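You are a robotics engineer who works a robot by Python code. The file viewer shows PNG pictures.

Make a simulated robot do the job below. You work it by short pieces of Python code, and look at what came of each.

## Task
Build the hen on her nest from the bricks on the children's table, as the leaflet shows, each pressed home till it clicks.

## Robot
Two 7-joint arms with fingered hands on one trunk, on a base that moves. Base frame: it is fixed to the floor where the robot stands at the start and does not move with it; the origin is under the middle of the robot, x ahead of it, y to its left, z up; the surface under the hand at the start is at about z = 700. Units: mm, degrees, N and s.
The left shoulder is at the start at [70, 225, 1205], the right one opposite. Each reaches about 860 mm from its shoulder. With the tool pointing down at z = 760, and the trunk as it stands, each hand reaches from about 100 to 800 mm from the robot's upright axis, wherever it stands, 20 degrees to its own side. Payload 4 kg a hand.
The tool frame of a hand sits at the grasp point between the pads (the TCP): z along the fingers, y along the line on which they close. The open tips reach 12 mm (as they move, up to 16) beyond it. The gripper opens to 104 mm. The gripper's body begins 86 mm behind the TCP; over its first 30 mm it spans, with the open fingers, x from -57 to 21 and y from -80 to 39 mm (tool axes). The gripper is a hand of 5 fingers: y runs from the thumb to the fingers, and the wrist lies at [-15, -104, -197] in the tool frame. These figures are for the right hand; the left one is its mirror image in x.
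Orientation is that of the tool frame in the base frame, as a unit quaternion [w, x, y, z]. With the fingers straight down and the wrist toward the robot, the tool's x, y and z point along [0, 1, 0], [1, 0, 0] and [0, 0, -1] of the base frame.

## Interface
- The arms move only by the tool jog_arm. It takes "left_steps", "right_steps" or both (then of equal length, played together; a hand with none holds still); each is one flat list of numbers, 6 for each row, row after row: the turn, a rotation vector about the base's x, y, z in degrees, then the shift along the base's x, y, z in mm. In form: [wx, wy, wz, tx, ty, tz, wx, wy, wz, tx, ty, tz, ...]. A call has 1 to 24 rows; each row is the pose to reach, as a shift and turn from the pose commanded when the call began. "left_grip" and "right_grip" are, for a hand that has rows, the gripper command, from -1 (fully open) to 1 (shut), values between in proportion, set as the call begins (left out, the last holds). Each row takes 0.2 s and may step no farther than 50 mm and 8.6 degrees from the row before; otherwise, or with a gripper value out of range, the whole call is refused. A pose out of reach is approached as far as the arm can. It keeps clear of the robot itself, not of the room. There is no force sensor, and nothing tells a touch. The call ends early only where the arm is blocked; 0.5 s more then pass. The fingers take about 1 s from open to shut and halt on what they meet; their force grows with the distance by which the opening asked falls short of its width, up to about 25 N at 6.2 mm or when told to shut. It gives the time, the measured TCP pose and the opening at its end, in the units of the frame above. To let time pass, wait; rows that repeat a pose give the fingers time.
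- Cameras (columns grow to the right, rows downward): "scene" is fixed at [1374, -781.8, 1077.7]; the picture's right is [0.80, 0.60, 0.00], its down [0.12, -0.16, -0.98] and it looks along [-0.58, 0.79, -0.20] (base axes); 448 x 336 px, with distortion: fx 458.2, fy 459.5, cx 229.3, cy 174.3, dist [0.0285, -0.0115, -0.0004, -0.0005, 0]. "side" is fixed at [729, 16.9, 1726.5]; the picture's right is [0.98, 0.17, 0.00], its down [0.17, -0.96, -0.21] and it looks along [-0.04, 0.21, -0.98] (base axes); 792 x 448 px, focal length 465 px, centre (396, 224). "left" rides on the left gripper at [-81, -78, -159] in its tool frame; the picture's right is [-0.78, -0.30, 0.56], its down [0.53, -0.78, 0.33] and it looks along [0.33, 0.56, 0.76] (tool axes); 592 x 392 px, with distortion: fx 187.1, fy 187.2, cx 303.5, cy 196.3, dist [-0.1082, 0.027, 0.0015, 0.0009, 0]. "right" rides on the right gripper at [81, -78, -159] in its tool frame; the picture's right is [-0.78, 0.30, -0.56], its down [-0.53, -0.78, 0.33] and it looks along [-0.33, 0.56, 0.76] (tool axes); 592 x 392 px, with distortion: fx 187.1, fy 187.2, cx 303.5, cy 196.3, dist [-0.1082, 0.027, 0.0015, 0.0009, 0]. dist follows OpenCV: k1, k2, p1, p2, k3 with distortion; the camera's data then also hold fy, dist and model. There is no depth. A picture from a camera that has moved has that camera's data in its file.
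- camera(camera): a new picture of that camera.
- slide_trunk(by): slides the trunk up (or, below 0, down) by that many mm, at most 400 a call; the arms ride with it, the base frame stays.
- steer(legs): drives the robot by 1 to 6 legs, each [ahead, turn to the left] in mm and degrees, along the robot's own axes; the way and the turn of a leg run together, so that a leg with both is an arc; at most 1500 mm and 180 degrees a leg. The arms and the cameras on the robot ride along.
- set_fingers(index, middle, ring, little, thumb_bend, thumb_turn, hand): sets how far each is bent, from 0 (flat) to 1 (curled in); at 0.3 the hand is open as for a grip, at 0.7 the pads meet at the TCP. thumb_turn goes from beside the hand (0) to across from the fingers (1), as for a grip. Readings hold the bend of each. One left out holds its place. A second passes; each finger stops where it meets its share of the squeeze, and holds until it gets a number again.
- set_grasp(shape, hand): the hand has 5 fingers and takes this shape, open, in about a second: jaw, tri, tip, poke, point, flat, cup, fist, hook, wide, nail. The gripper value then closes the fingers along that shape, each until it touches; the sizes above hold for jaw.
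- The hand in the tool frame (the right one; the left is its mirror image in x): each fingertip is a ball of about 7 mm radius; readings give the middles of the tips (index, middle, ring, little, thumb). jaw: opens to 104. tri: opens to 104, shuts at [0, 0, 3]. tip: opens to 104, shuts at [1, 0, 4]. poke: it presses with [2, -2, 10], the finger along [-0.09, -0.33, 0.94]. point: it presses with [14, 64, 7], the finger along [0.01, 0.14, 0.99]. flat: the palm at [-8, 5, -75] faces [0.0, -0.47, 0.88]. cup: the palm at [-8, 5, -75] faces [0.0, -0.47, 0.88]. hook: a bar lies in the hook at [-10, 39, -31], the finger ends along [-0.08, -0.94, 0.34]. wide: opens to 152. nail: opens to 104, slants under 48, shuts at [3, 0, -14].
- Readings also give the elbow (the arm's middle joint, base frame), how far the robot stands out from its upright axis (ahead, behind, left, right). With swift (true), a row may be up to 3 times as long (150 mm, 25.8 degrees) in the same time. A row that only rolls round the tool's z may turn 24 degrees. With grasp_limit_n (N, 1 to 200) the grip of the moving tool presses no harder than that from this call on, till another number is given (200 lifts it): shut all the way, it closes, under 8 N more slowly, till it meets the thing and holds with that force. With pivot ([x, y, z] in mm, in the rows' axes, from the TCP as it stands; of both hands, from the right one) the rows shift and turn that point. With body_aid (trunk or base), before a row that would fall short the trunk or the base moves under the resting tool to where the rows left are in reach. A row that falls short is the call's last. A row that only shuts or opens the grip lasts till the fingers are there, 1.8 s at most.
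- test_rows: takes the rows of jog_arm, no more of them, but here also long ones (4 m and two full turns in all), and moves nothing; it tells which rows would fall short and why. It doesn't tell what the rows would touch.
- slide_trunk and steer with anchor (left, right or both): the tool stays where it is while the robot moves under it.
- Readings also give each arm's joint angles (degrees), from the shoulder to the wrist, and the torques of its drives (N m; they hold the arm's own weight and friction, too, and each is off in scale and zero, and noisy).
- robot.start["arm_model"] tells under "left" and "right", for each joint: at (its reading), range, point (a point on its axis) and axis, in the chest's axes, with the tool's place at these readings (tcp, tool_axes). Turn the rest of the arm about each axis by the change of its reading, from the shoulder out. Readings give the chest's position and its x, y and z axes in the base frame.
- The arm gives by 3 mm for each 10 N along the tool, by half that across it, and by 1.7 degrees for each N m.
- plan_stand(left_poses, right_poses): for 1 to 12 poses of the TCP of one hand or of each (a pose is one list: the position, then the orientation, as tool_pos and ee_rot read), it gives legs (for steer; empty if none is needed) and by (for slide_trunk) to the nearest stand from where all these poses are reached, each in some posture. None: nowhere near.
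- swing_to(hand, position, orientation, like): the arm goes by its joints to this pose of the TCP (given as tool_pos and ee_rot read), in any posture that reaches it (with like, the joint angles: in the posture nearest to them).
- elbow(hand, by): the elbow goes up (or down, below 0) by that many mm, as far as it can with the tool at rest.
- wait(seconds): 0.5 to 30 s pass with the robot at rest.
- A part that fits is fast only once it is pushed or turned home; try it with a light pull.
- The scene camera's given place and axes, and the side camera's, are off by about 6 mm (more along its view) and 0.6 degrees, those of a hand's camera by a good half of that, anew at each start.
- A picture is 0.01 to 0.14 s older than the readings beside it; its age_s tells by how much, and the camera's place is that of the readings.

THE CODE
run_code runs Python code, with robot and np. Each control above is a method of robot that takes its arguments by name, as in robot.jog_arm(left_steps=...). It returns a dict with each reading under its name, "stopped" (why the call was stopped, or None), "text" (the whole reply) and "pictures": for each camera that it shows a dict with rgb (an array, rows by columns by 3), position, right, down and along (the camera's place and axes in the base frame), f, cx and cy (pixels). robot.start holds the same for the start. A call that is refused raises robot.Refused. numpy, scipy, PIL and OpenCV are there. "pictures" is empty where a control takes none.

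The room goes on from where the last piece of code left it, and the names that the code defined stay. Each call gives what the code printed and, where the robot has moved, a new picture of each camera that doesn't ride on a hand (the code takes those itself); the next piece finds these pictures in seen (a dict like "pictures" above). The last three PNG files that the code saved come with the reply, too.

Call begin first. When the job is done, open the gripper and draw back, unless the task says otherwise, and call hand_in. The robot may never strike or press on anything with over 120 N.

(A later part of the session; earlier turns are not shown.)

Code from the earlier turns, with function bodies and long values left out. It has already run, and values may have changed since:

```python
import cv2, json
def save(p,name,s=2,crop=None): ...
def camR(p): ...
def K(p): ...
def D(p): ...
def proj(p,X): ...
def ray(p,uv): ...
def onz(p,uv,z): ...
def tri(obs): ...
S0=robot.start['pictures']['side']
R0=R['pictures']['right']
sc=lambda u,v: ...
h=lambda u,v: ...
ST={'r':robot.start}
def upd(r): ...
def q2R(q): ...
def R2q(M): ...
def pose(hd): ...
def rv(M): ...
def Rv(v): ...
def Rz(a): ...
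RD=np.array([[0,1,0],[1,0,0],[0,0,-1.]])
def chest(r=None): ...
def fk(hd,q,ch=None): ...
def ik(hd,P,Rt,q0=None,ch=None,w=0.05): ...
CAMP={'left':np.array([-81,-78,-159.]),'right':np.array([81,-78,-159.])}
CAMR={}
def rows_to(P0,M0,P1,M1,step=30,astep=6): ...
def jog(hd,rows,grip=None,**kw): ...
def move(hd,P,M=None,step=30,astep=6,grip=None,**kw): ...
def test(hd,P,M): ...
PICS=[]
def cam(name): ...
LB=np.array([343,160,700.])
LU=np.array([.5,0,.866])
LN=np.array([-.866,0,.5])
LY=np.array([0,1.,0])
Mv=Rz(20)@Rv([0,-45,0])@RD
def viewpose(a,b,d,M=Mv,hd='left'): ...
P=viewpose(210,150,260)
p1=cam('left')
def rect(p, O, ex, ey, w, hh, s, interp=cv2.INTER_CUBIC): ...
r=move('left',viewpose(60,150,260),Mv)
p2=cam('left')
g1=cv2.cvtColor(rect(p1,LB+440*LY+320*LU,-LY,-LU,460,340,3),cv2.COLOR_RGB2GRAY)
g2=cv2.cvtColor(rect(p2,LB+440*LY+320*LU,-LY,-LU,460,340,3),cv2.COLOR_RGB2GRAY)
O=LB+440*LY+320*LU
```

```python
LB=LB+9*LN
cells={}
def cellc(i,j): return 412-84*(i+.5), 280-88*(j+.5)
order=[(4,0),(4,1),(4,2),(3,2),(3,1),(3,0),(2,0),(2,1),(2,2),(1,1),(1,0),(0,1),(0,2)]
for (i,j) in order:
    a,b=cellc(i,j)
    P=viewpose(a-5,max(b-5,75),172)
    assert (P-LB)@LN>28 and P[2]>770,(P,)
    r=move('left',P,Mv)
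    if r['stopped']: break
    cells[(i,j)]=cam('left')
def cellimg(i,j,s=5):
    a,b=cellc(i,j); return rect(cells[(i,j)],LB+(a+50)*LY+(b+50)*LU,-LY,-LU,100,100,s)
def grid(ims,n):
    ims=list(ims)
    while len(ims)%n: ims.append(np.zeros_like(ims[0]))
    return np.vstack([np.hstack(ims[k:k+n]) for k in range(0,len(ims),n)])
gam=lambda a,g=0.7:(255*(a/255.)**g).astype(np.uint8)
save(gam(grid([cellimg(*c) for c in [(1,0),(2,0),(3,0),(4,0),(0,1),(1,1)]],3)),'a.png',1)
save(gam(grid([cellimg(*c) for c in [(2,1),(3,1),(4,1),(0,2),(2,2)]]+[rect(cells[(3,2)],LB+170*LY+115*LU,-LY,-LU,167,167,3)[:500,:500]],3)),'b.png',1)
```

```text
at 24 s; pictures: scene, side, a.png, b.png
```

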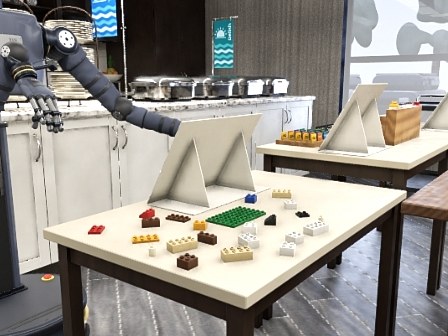

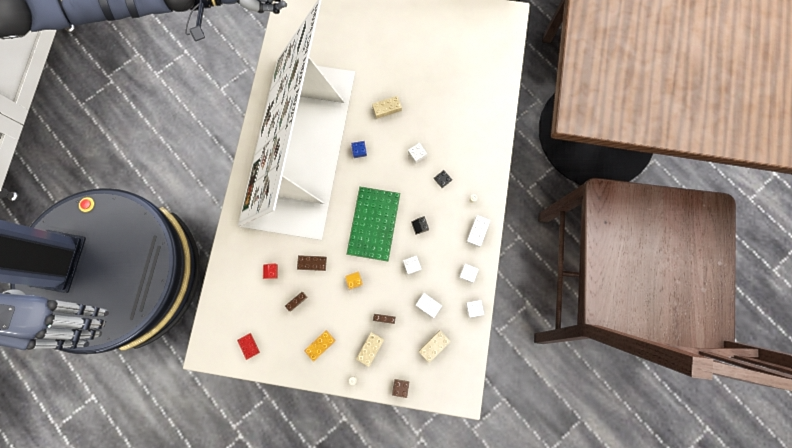

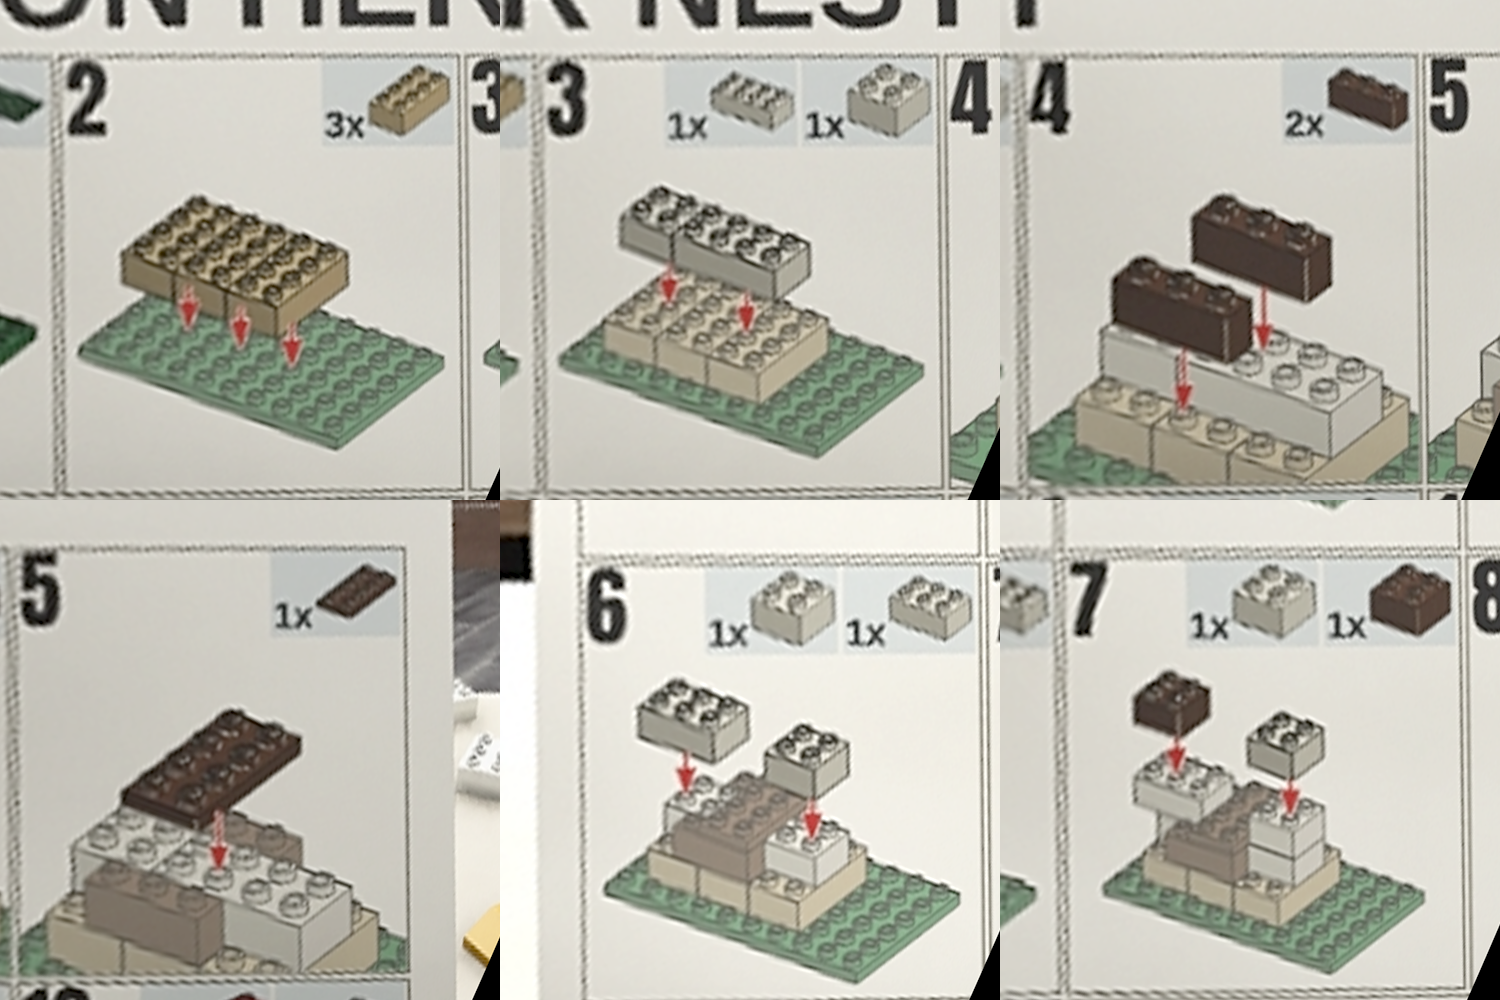

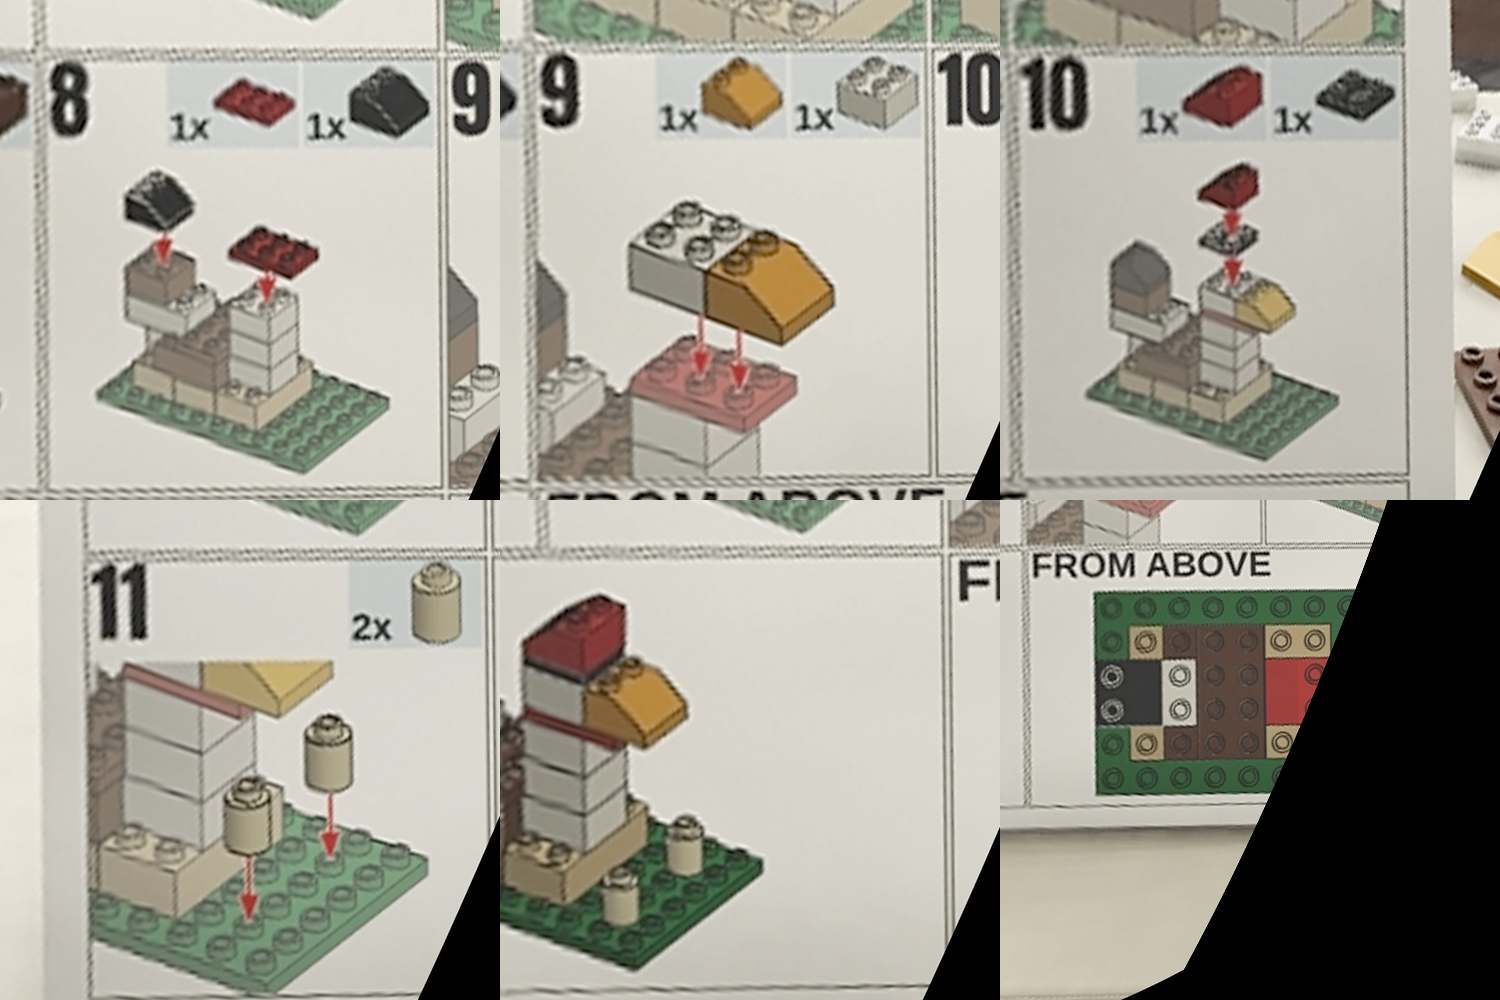

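```python
for p in PICS[:8]:
    print(p['M'].T@(p['position']-p['P']), rv(camR(p)@p['M']@CAMR['left'].T))
r=move('left',viewpose(330,160,330),Mv)
r=move('left',[150,300,980],RD)
print(r['left_joint angles'],r['left_elbow'])
print('cabinet floor',onz(R0,[h(742,322),h(760,255),h(730,185),h(860,540)],0))
pr=cam('right'); pl=cam('left'); save(pr,'r.png'); save(pl,'l.png')
save(rect(pr,np.array([1600,800,0.]),np.array([0,-1.,0]),np.array([-1.,0,0]),2400,2400,0.4),'floor.png',1)
```

```text
[ -80.77  -76.5  -156.76] [-0.21 -0.03  0.12]
[ -82.19  -79.29 -158.38] [-0.06 -0.16 -0.05]
[ -83.38  -78.86 -157.73] [-0.15  0.07 -0.1 ]
[ -81.25  -77.29 -157.37] [-0.14 -0.08 -0.08]
[ -82.07  -78.62 -157.27] [-0.15 -0.09 -0.04]
[ -82.33  -78.28 -157.44] [-0.02  0.02 -0.16]
[ -83.23  -77.13 -157.76] [-0.16  0.14 -0.01]
[ -81.95  -78.48 -159.11] [-0.17 -0.09 -0.02]
[-44.1, 93.6, 36.0, 142.2, 51.6, -63.9, 64.8] [-149.9, 553.8, 1216.4]
cabinet floor [[ 2179.25 -1142.9      0.  ]
 [ 3052.29 -1251.63     0.  ]
 [ 3604.98  -834.79     0.  ]
 [ 1336.38 -2448.7      0.  ]]
at 29 s; pictures: scene, side, r.png, l.png, floor.png
```

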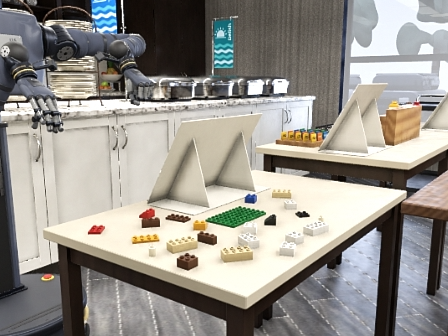

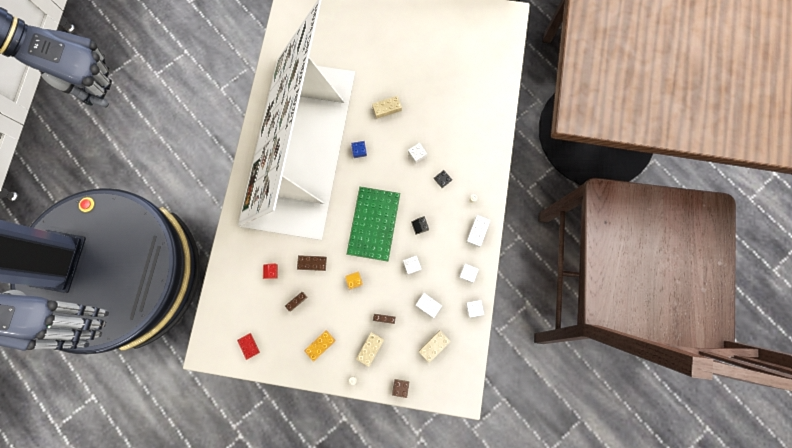

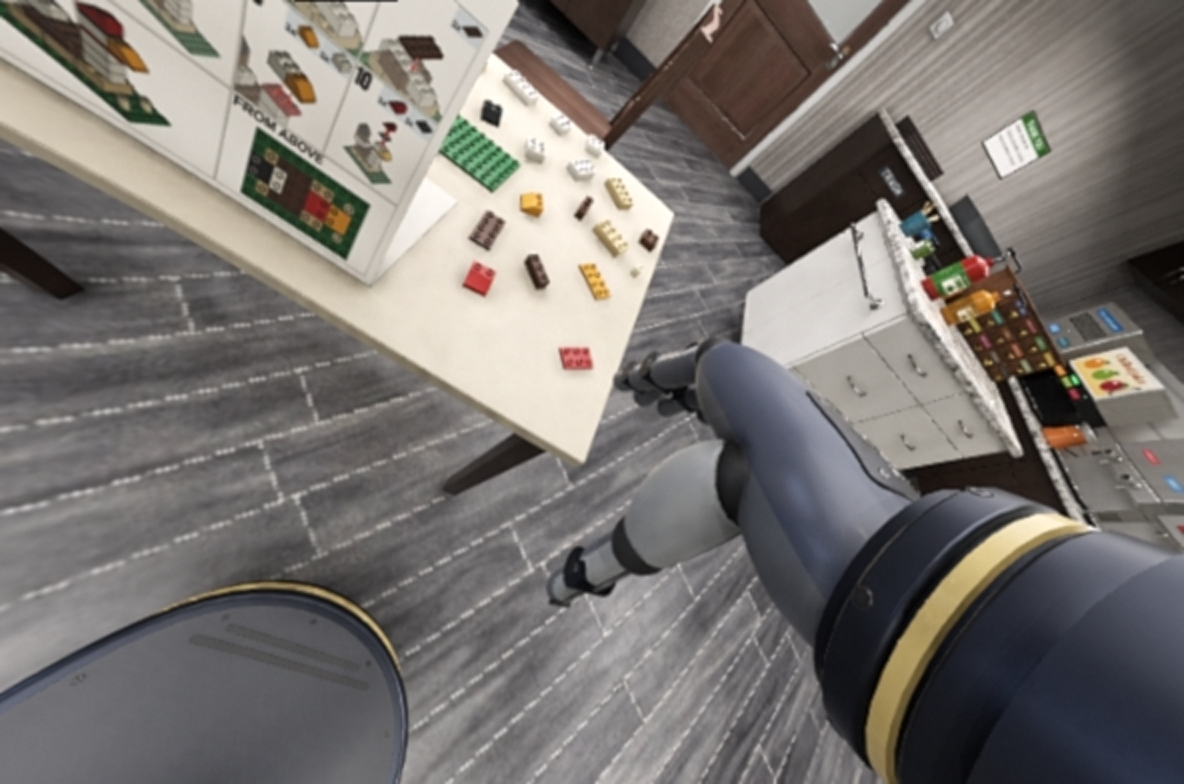

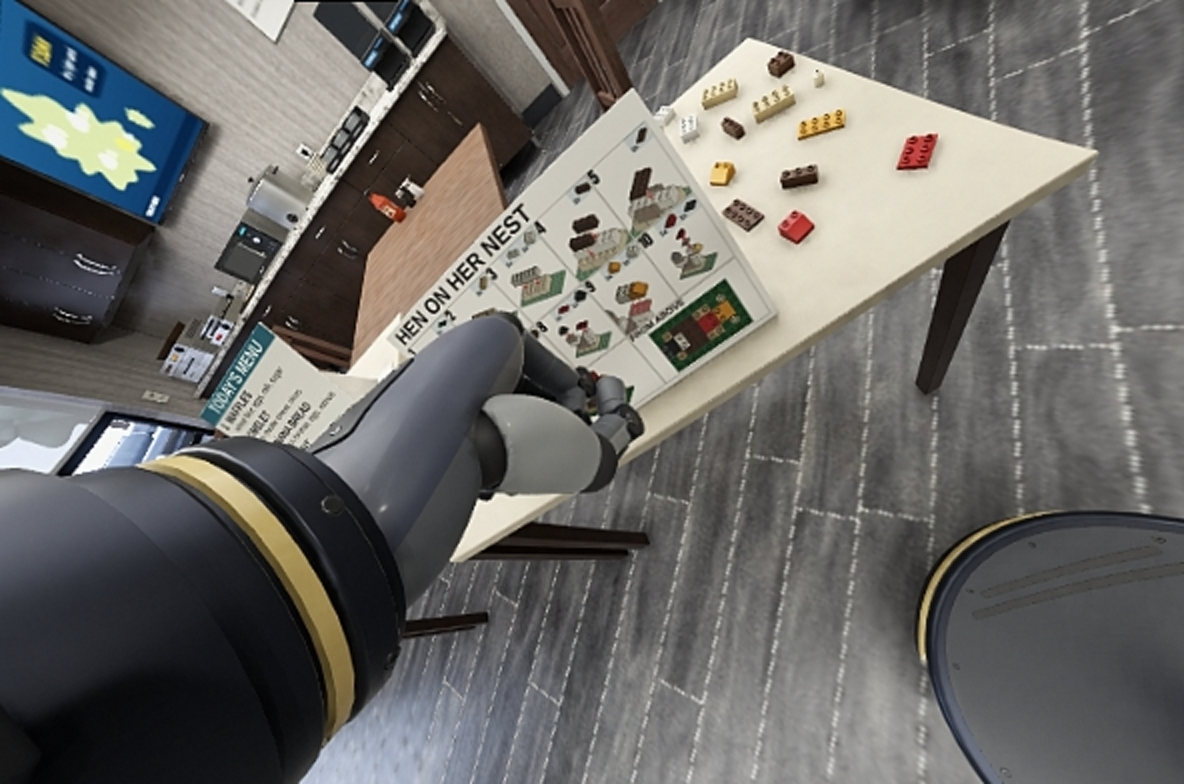

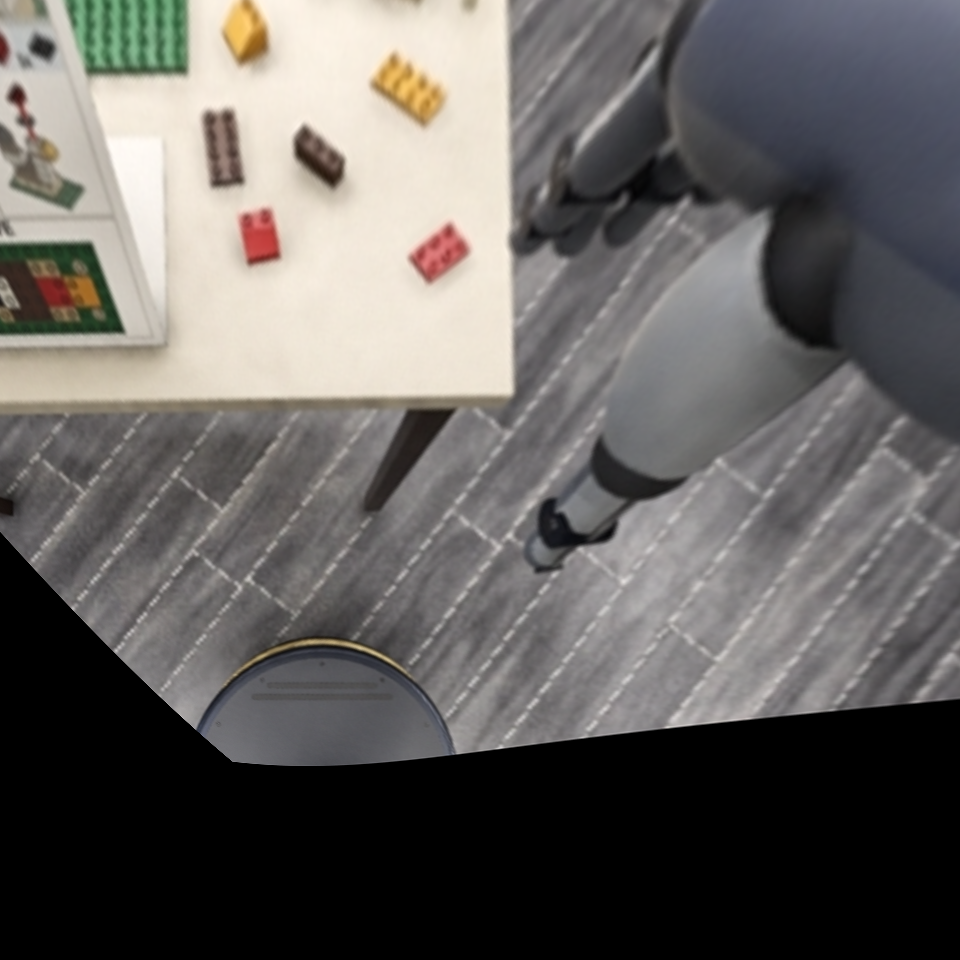

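```python
r=upd(robot.steer(legs=[[0,-60]])); print(r['robot x, y, heading'],r['stands out'])
pr=cam('right'); pl=cam('left'); save(pr,'r.png',1.5); save(pl,'l.png',1.5)
```

```text
[-252.2, 1.1, -59.6] [511.0, 270.0, 623.0, 308.0]
at 32 s; pictures: scene, side, r.png, l.png
```

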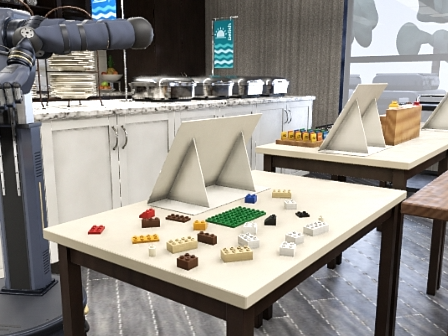

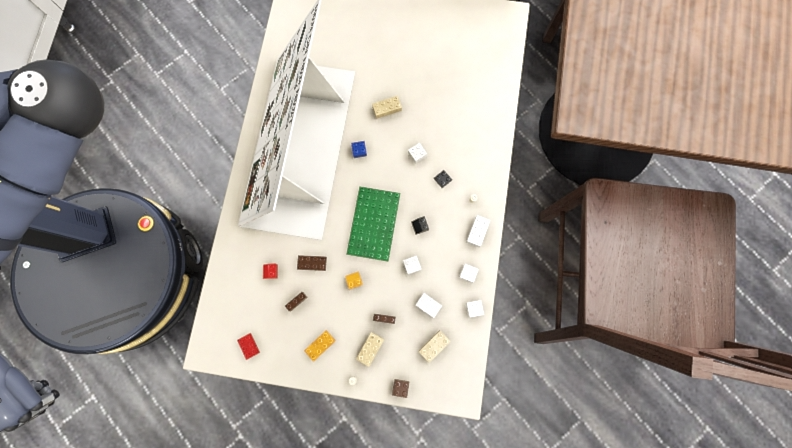

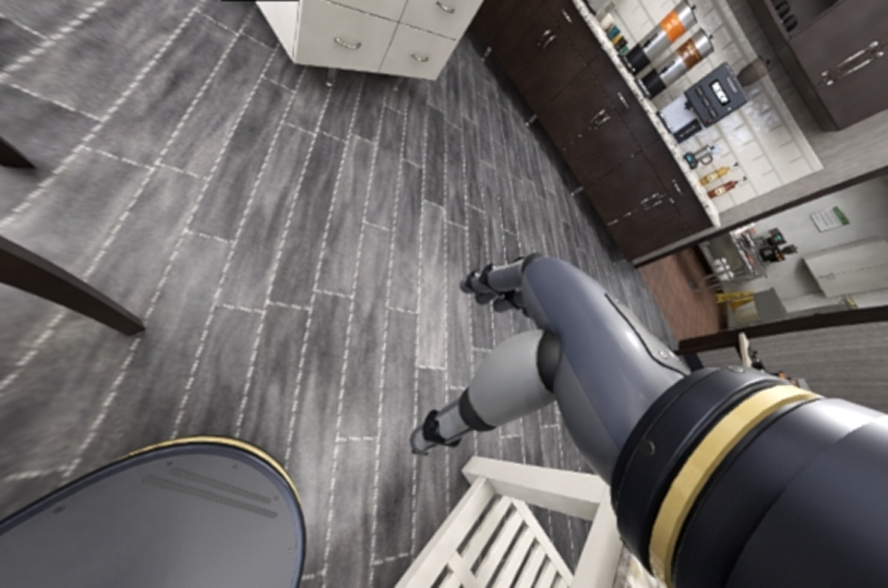

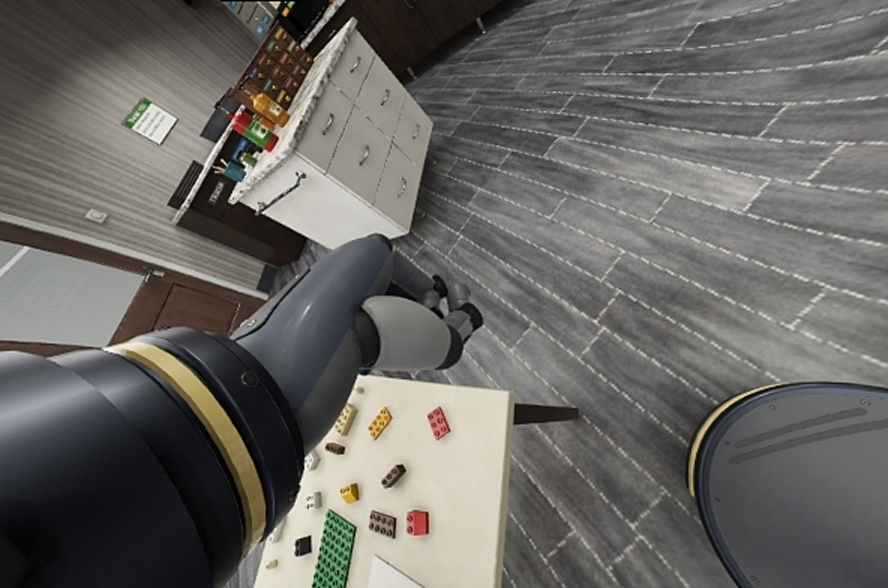

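```python
g=lambda u,v:(u/1.5,v/1.5)
print('cart',tri([(pr,g(298,63)),(pl,g(410,232))]),tri([(pr,g(436,79)),(pl,g(433,123))]))
print('rack foot',onz(pr,[g(462,473),g(473,457),g(400,580)],0))
print('leg',onz(pr,[g(143,326),g(135,335),g(33,166)],0),onz(pl,[g(578,409),g(578,420)],0))
```

```text
cart (array([ 1308.43, -1059.8 ,    96.77]), [array([-0.4,  0.6]), array([-0.3, -0.4])]) (array([ 1347.18, -2081.6 ,    84.56]), [array([-0.1,  0.2]), array([-0.1, -0.2])])
rack foot [[-731.21 -758.18    0.  ]
 [-723.06 -841.42    0.  ]
 [-811.32 -354.15    0.  ]]
leg [[ 333.52 -145.87    0.  ]
 [ 316.19 -122.24    0.  ]
 [ 876.55 -138.25    0.  ]] [[ 326.08 -147.47    0.  ]
 [ 325.07 -109.39    0.  ]]
at 32 s; pictures: none, as the robot has not moved
```

```python
r=upd(robot.steer(legs=[[760,0],[0,59.6]])); print(r['robot x, y, heading'])
x,y,th=r['robot x, y, heading']
r=upd(robot.steer(legs=[[614-x,0]])); print(r['robot x, y, heading'])
x,y,th=r['robot x, y, heading']
r=upd(robot.steer(legs=[[0,90-th]])); print(r['text'])
pr=cam('right'); pl=cam('left'); save(pr,'r.png',1.5); save(pl,'l.png',1.5)
```

```text
[137.3, -657.5, 0.1]
[611.4, -653.3, 0.1]
time: 46.5
left_tool_pos: [308.7, -251.9, 980.9]
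left_ee_rot: [0.0, 0.003, 1.0, 0.002]
left_width: 0.0
left_shape: fist
left_bend: [1.0, 1.0, 1.0, 1.0, 0.86, 0.85]
left_fingertips: [[-5.5, -5.2, -57.8], [9.7, -6.8, -58.9], [24.9, -10.4, -63.1], [37.1, -10.2, -66.4], [-19.6, 17.9, -19.9]]
left_joint angles: [-43.8, 93.1, 35.8, 142.2, 51.9, -63.5, 63.8]
left_joint torques: [6.33, 8.08, 5.33, 0.25, -0.5, 0.28, 0.13]
left_elbow: [55.2, -552.1, 1213.1]
right_tool_pos: [678.0, -218.1, 948.3]
right_ee_rot: [0.0, -0.002, 1.0, 0.0]
right_width: 103.5
right_shape: jaw
right_bend: [0.3, 0.3, 0.3, 0.3, 0.3, 0.97]
right_fingertips: [[6.0, 58.1, 2.8], [-10.9, 58.7, 5.1], [-27.1, 58.9, -0.1], [-42.5, 57.3, -19.1], [0.1, -59.8, 2.0]]
right_joint angles: [16.2, -4.7, -28.8, 131.1, -15.2, -114.1, 19.6]
right_joint torques: [7.33, -4.25, -0.06, 4.58, -0.21, 0.73, 0.07]
right_elbow: [796.9, -474.1, 894.3]
trunk travel left (down, up): [-700.0, 240.0]
robot x, y, heading: [610.3, -655.6, 90.0]
stands out: [511.0, 270.0, 623.0, 308.0]
chest position: [609.7, -653.5, 1205.3]
chest axes: [[-0.0034, 1.0, -0.0002], [-1.0, -0.0034, 0.0], [0.0, 0.0002, 1.0]]
at 47 s; pictures: scene, side, r.png, l.png
```

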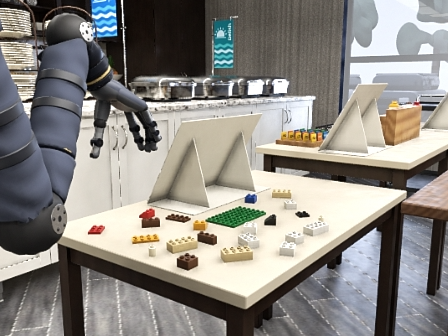

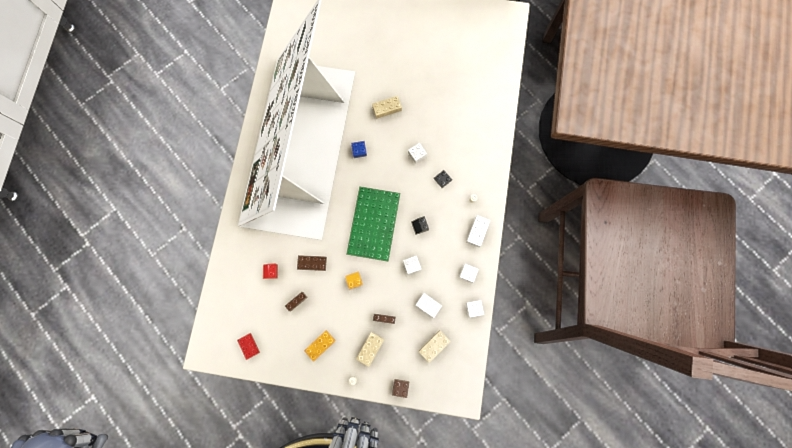

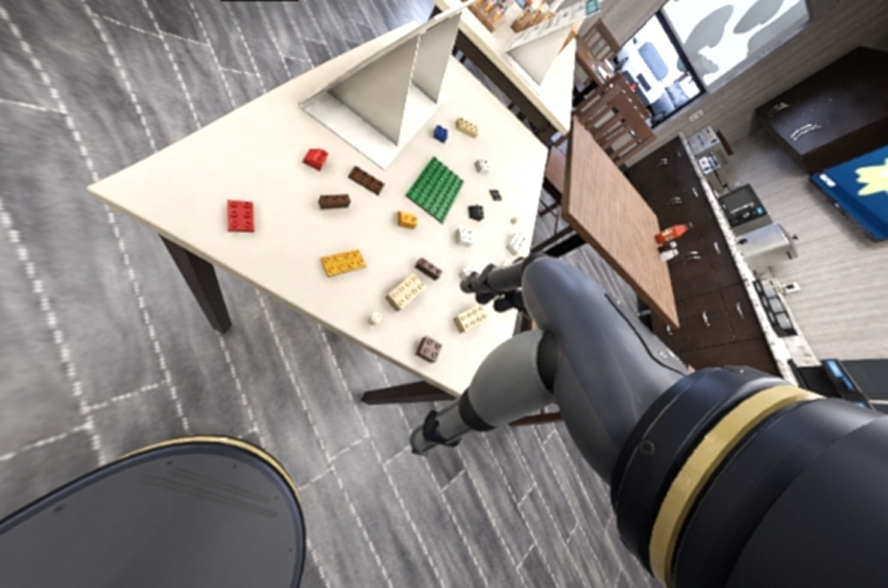

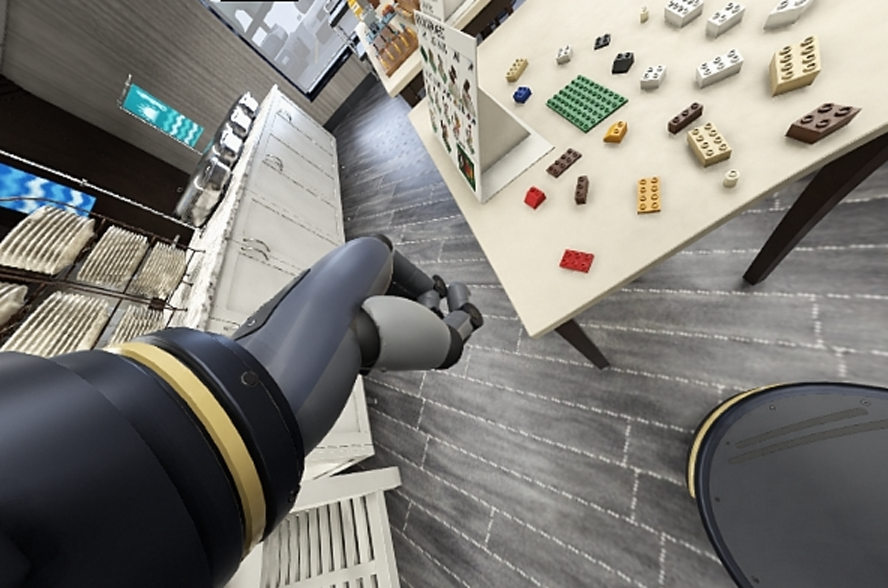

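```python
px={'tanA':(621,318),'blue':(537,445),'w22a':(712,455),'kplate':(789,536),'egg1':(881,592),'w24':(897,691),'kslope':(721,675),'w22b':(697,794),'w22c':(868,818),'w22d':(886,926),'w23':(747,915),'tanB':(765,1038),'tanC':(570,1047),'b22':(662,1165),'egg2':(516,1142),'oplate':(420,1037),'b13a':(613,956),'b13b':(348,904),'oslope':(522,841),'bplate':(396,788),'rslope':(271,812),'rplate':((248-180)*3+1,346*3+1)}
rough={k:onz(S0,[sc(*v)],715)[0] for k,v in px.items()}
for k,v in rough.items(): print(k,v)
print(onz(S0,[sc(540,560),sc(661,578),sc(625,783),sc(500,763)],706))
def ch_at(x,y,z,th=90): return (np.array([x,y,z],float),Rz(th))
def Y(psi): return Rz(psi)@RD
for yb,zc in [(-310,1205),(-310,1100),(-400,1100)]:
    ch=ch_at(612,yb,zc); print('stand',yb,zc)
    for P,psi in [((640,160,725),180),((640,290,725),180),((640,290,830),180),((640,220,730),90),((640,480,715),115),((720,390,715),150),((790,340,715),135),((790,-110,715),180),((790,-110,715),90),((420,-90,715),130)]:
        q,e=ik('right',np.array(P,float),Y(psi),[30,40,-30,80,0,-50,0],ch); print(P,psi,q.round(0),round(e,1),fk('right',q,ch)[2][3].round(0))
```

```text
tanA [620.95 506.17 715.  ]
blue [576.02 391.14 715.  ]
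w22a [709.82 406.35 715.  ]
kplate [777.89 352.38 715.  ]
egg1 [852.63 320.89 715.  ]
w24 [874.79 247.8  715.  ]
kslope [744.59 237.25 715.  ]
w22b [741.74 146.81 715.  ]
w22c [866.85 151.   715.  ]
w22d [890.34  76.79 715.  ]
w23 [791.35  67.3  715.  ]
tanB [817.29 -14.65 715.  ]
tanC [683.49 -44.31 715.  ]
b22 [ 760.51 -110.73  715.  ]
egg2 [ 658.4  -113.27  715.  ]
oplate [578.43 -55.84 715.  ]
b13a [702.06  22.47 715.  ]
b13b [508.57  25.61 715.  ]
oslope [622.74  91.31 715.  ]
bplate [524.91 113.25 715.  ]
rslope [439.16  80.44 715.  ]
rplate [429.97 -83.25 715.  ]
[[594.46 303.75 706.  ]
 [687.65 305.65 706.  ]
 [688.31 146.83 706.  ]
 [594.81 145.51 706.  ]]
stand -310 1205
(640, 160, 725) 180 [ 26.  16. -41.  82.  60. -72. -59.] 0.1 [916. -84. 925.]
(640, 290, 725) 180 [ 46.  -3. -20.  36.  50. -74. -84.] 0.3 [814.   9. 989.]
(640, 290, 830) 180 [ 47.   3. -27.  57.  56. -86. -68.] 0.2 [847.  14. 993.]
(640, 220, 730) 90 [ 15.   0. -34.  88. -13. -70.  37.] 0.1 [ 828. -140.  890.]
(640, 480, 715) 115 [ 59. -11. -18.   7.  22. -21. -19.] 56.0 [ 770.   47. 1056.]
(720, 390, 715) 150 [ 59.  -2.  -1.   8.  40. -50. -79.] 12.7 [ 826.   54. 1054.]
(790, 340, 715) 135 [ 38.  14. -22.  51.  50. -56. -46.] 0.2 [907. -28. 961.]
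(790, -110, 715) 180 [  5.  68. -65. 125.  59. -33. -45.] 0.2 [1135. -219. 1064.]
(790, -110, 715) 90 [-55.  14. -15. 132. -23. -43.  31.] 0.1 [ 914. -491. 1003.]
(420, -90, 715) 130 [-10.  -7. -67.  97. -28. -66.  27.] 0.1 [ 781. -287.  883.]
stand -310 1100
(640, 160, 725) 180 [ 33.  20. -40.  95.  63. -82. -46.] 0.1 [936. -56. 844.]
(640, 290, 725) 180 [ 47.   3. -27.  57.  56. -86. -68.] 0.2 [847.  14. 888.]
(640, 290, 830) 180 [ 54.   5. -27.  66.  60. -95. -57.] 0.1 [857.  36. 920.]
(640, 220, 730) 90 [ 21.   0. -34. 102.  -9. -88.  33.] 0.1 [ 828. -108.  797.]
(640, 480, 715) 115 [ 69. -11. -15.   7.  21. -35. -17.] 23.9 [ 768.   67. 1000.]
(720, 390, 715) 150 [ 55.   3. -17.  37.  46. -69. -58.] 0.3 [851.  42. 928.]
(790, 340, 715) 135 [ 40.  20. -25.  69.  50. -69. -32.] 0.1 [941. -24. 872.]
(790, -110, 715) 180 [  6.  79. -56. 143.  63. -40. -35.] 0.2 [1157. -221. 1020.]
(790, -110, 715) 90 [-64.  11. -18. 144. -35. -41.  33.] 37.9 [ 896. -522.  938.]
(420, -90, 715) 130 [ -5. -10. -72. 111. -25. -86.  24.] 0.1 [ 760. -262.  779.]
stand -400 1100
(640, 160, 725) 180 [ 41.   9. -32.  71.  60. -85. -60.] 0.1 [ 877. -100.  866.]
(640, 290, 725) 180 [ 70.  -8.  -3.   8.  38. -72. -91.] 15.5 [ 790.  -16. 1008.]
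(640, 290, 830) 180 [ 78.  -8.  -4.  10.  39. -83. -84.] 3.1 [ 790.   -6. 1054.]
(640, 220, 730) 90 [ 33.  -2. -31.  81.  -4. -79.  32.] 0.1 [ 815. -134.  835.]
(640, 480, 715) 115 [ 68. -10. -18.   7.  22. -23. -17.] 90.9 [773. -23. 997.]
(720, 390, 715) 150 [ 69.  -2.  -2.   7.  38. -50. -73.] 43.6 [ 823.  -14. 1003.]
(790, 340, 715) 135 [ 62.   5. -10.  22.  41. -60. -56.] 0.5 [864. -30. 963.]
(790, -110, 715) 180 [  7.  64. -39. 130.  77. -58. -46.] 0.2 [1128. -296.  947.]
(790, -110, 715) 90 [-27.  26. -23. 144. -10. -78.  35.] 13.5 [ 977. -450.  826.]
(420, -90, 715) 130 [  7. -11. -63. 105. -13. -84.  22.] 0.1 [ 754. -282.  784.]
at 47 s; pictures: none, as the robot has not moved
```

```python
import shutil,os,importlib
print(shutil.which('gcc'),shutil.which('cc'),os.cpu_count(),[ (m,importlib.util.find_spec(m) is not None) for m in ['numba','torch','skimage','matplotlib']])
g=lambda u,v:(u/1.5,v/1.5)
print('legs',onz(pr,[g(225,333),g(231,324),g(365,403),g(363,395)],0),onz(pl,[g(603,369),g(610,364),g(752,285),g(744,279)],0))
r=move('left',[330,-330,960],Y(90)); print(r['left_joint angles'],r['left_elbow'])
r=upd(robot.elbow(hand='left',by=-200)); print(r['left_joint angles'],r['left_elbow'])
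r=upd(robot.steer(legs=[[345,0]])); print(r['text'])
pr=cam('right'); pl=cam('left'); save(pr,'r.png',2); save(pl,'l.png',2)
```

```text
None None 2 [('numba', False), ('torch', False), ('skimage', False), ('matplotlib', False)]
legs [[ 363.56 -144.65    0.  ]
 [ 360.28 -111.26    0.  ]
 [ 893.69 -142.49    0.  ]
 [ 873.43 -119.77    0.  ]] [[ 336.91 -146.55    0.  ]
 [ 367.17 -142.11    0.  ]
 [ 877.61 -130.2     0.  ]
 [ 875.2  -102.65    0.  ]]
[-43.8, 91.7, 35.3, 143.9, 50.6, -64.5, 64.2] [51.9, -558.4, 1210.2]
[-43.7, 91.1, 35.4, 143.9, 50.7, -64.7, 63.7] [55.5, -558.4, 1206.9]
time: 50.4
left_tool_pos: [310.5, 83.9, 977.6]
left_ee_rot: [0.0, 0.003, 1.0, 0.001]
left_width: 0.0
left_shape: fist
left_bend: [1.0, 1.0, 1.0, 1.0, 0.86, 0.85]
left_fingertips: [[-5.5, -5.2, -57.8], [9.7, -6.8, -58.9], [24.9, -10.4, -63.1], [37.1, -10.2, -66.4], [-19.6, 17.9, -19.9]]
left_joint angles: [-43.7, 91.6, 35.3, 143.9, 50.7, -64.6, 64.1]
left_joint torques: [5.95, 7.66, 5.39, 0.67, -0.46, 0.33, 0.16]
left_elbow: [53.3, -213.0, 1206.9]
right_tool_pos: [677.5, 128.0, 947.5]
right_ee_rot: [0.0, -0.001, 1.0, -0.001]
right_width: 103.5
right_shape: jaw
right_bend: [0.3, 0.3, 0.3, 0.3, 0.3, 0.97]
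right_fingertips: [[6.0, 58.1, 2.8], [-10.9, 58.7, 5.1], [-27.1, 58.9, -0.1], [-42.5, 57.3, -19.1], [0.1, -59.8, 2.0]]
right_joint angles: [16.2, -4.8, -28.8, 131.1, -15.2, -114.0, 19.6]
right_joint torques: [7.51, -4.08, -0.04, 4.62, -0.2, 0.74, 0.07]
right_elbow: [796.2, -129.6, 892.4]
trunk travel left (down, up): [-700.0, 240.0]
robot x, y, heading: [610.5, -312.2, 90.3]
stands out: [512.0, 270.0, 623.0, 308.0]
chest position: [608.3, -307.0, 1205.0]
chest axes: [[-0.0034, 1.0, -0.0009], [-1.0, -0.0034, -0.0002], [-0.0002, 0.0009, 1.0]]
at 50 s; pictures: scene, side, r.png, l.png
```

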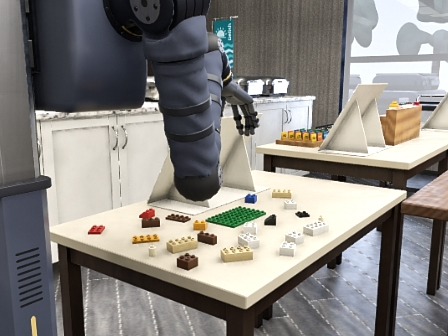

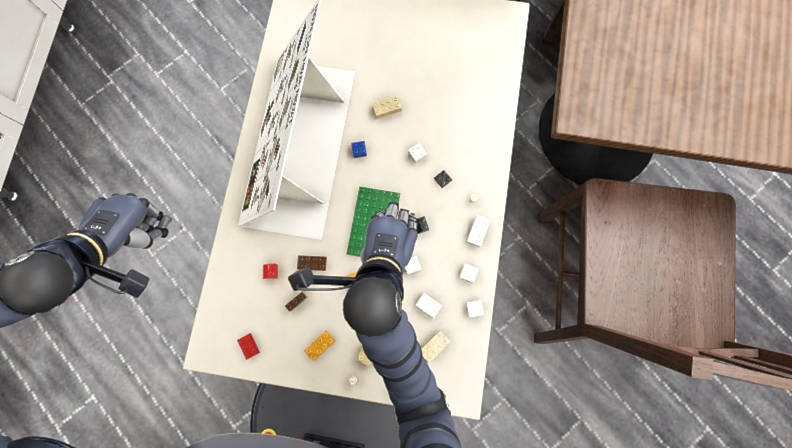

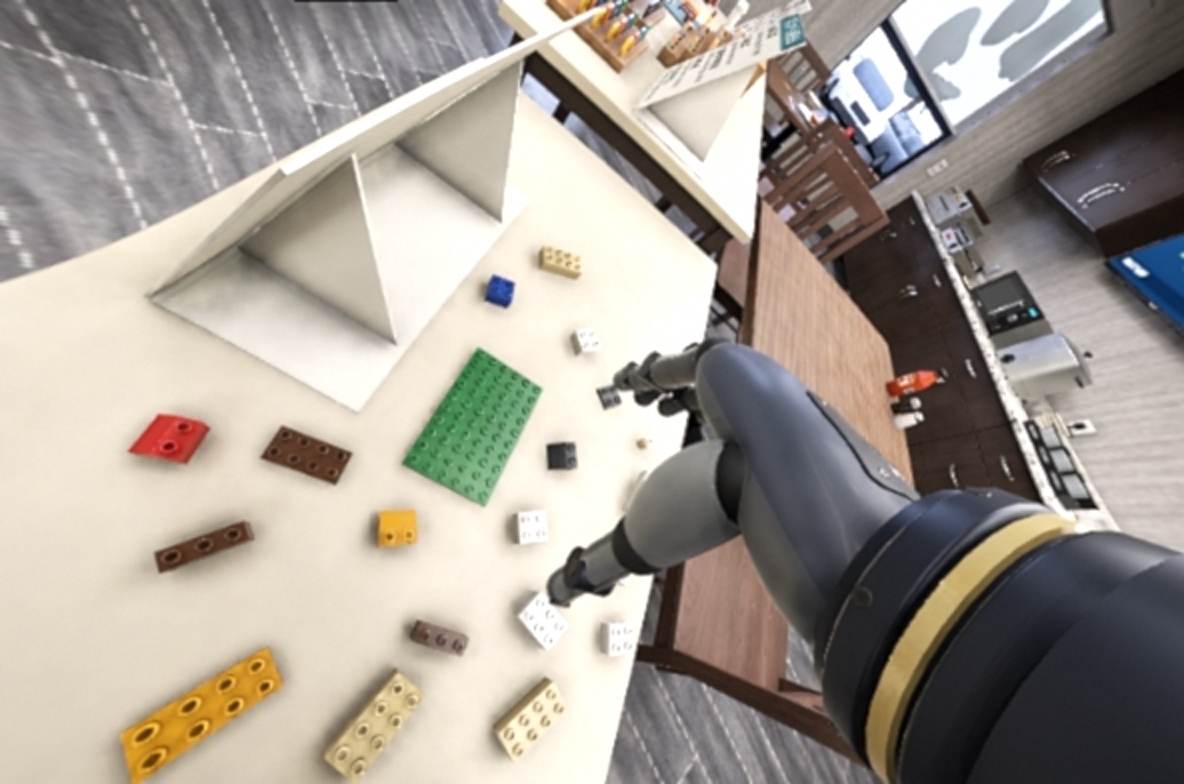

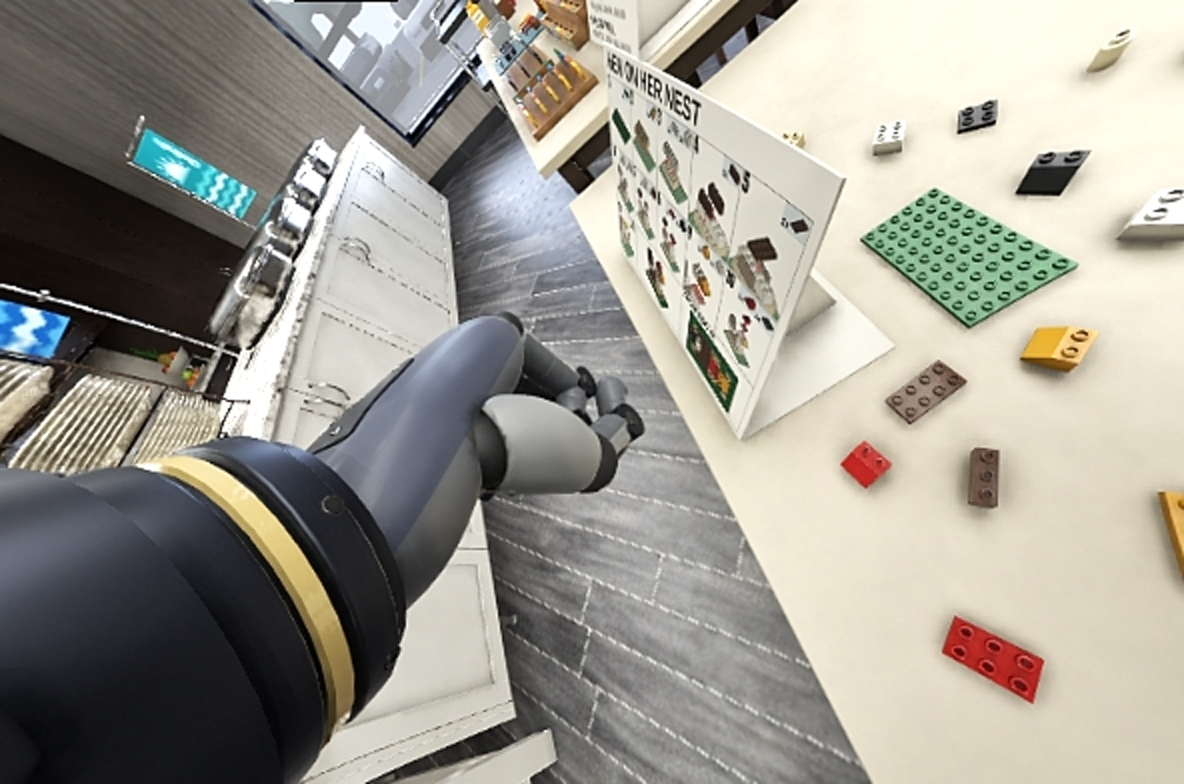

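```python
CMD={hd:pose(hd) for hd in('left','right')}
LOG=[]
def sync(hd): CMD[hd]=pose(hd)
def go(hd,P=None,M=None,d=None,step=30,astep=6,grip=None,hold=0,quiet=True,**kw):
    P0,M0=CMD[hd]
    P=(P0 if P is None else np.array(P,float))+(0 if d is None else np.array(d,float)); M=M0 if M is None else M
    while True:
        P0,M0=CMD[hd]; rows=rows_to(P0,M0,P,M,step,astep); rows=rows+[rows[-1]]*hold; part=rows[:24]
        r=jog(hd,part,grip,**kw)
        CMD[hd]=(P0+part[-1][3:],Rv(part[-1][:3])@M0)
        p,m=pose(hd); e=p-CMD[hd][0]; ea=rv(m@CMD[hd][1].T); LOG.append((hd,CMD[hd][0].copy(),e,ea))
        extra=r['text'].split('time:')[0].strip()
        if r['stopped'] or extra: print('!!',extra[:400],'| err',e,ea); 
        if r['stopped']: sync(hd); return r
        if len(rows)<=24: break
    if not quiet or np.linalg.norm(e)>4: print(hd,'cmd',CMD[hd][0],'err',e,ea,'w',r[hd+'_width'])
    return r
def cam(name):
    r=robot.camera(camera=name); p=r['pictures'][name]; p['name']=name
    p['st']={k:v for k,v in ST['r'].items() if k not in('pictures','text','arm_model')}
    p['cmd']={k:(v[0].copy(),v[1].copy()) for k,v in CMD.items()}
    p['id']=len(PICS); PICS.append(p); return p
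print(test('right',[680,200,860],Y(180))); print(test('left',[450,20,900],Y(40)))
```

```text
every row is in reach
right fingertips at the last pose, as now bent (base frame): [[622.0, 193.0, 858.0], [621.0, 210.0, 857.0], [621.0, 227.0, 861.0], [623.0, 242.0, 880.0], [739.0, 199.0, 858.0]]
left hand would fall short: row 1 (row 1: joint 4 at its end (1 is at the shoulder); short by 164.0 mm and 46.0 degrees; the last pose is in reach with the trunk moved by 50.0 mm; with body_aid the robot looks for a place from which the rows are in reach)
left fingertips at the last pose, as now bent (base frame): [[450.0, 13.0, 958.0], [438.0, 24.0, 958.0], [426.0, 34.0, 963.0], [419.0, 43.0, 966.0], [476.0, 18.0, 919.0]]
at 50 s; pictures: scene, side
```

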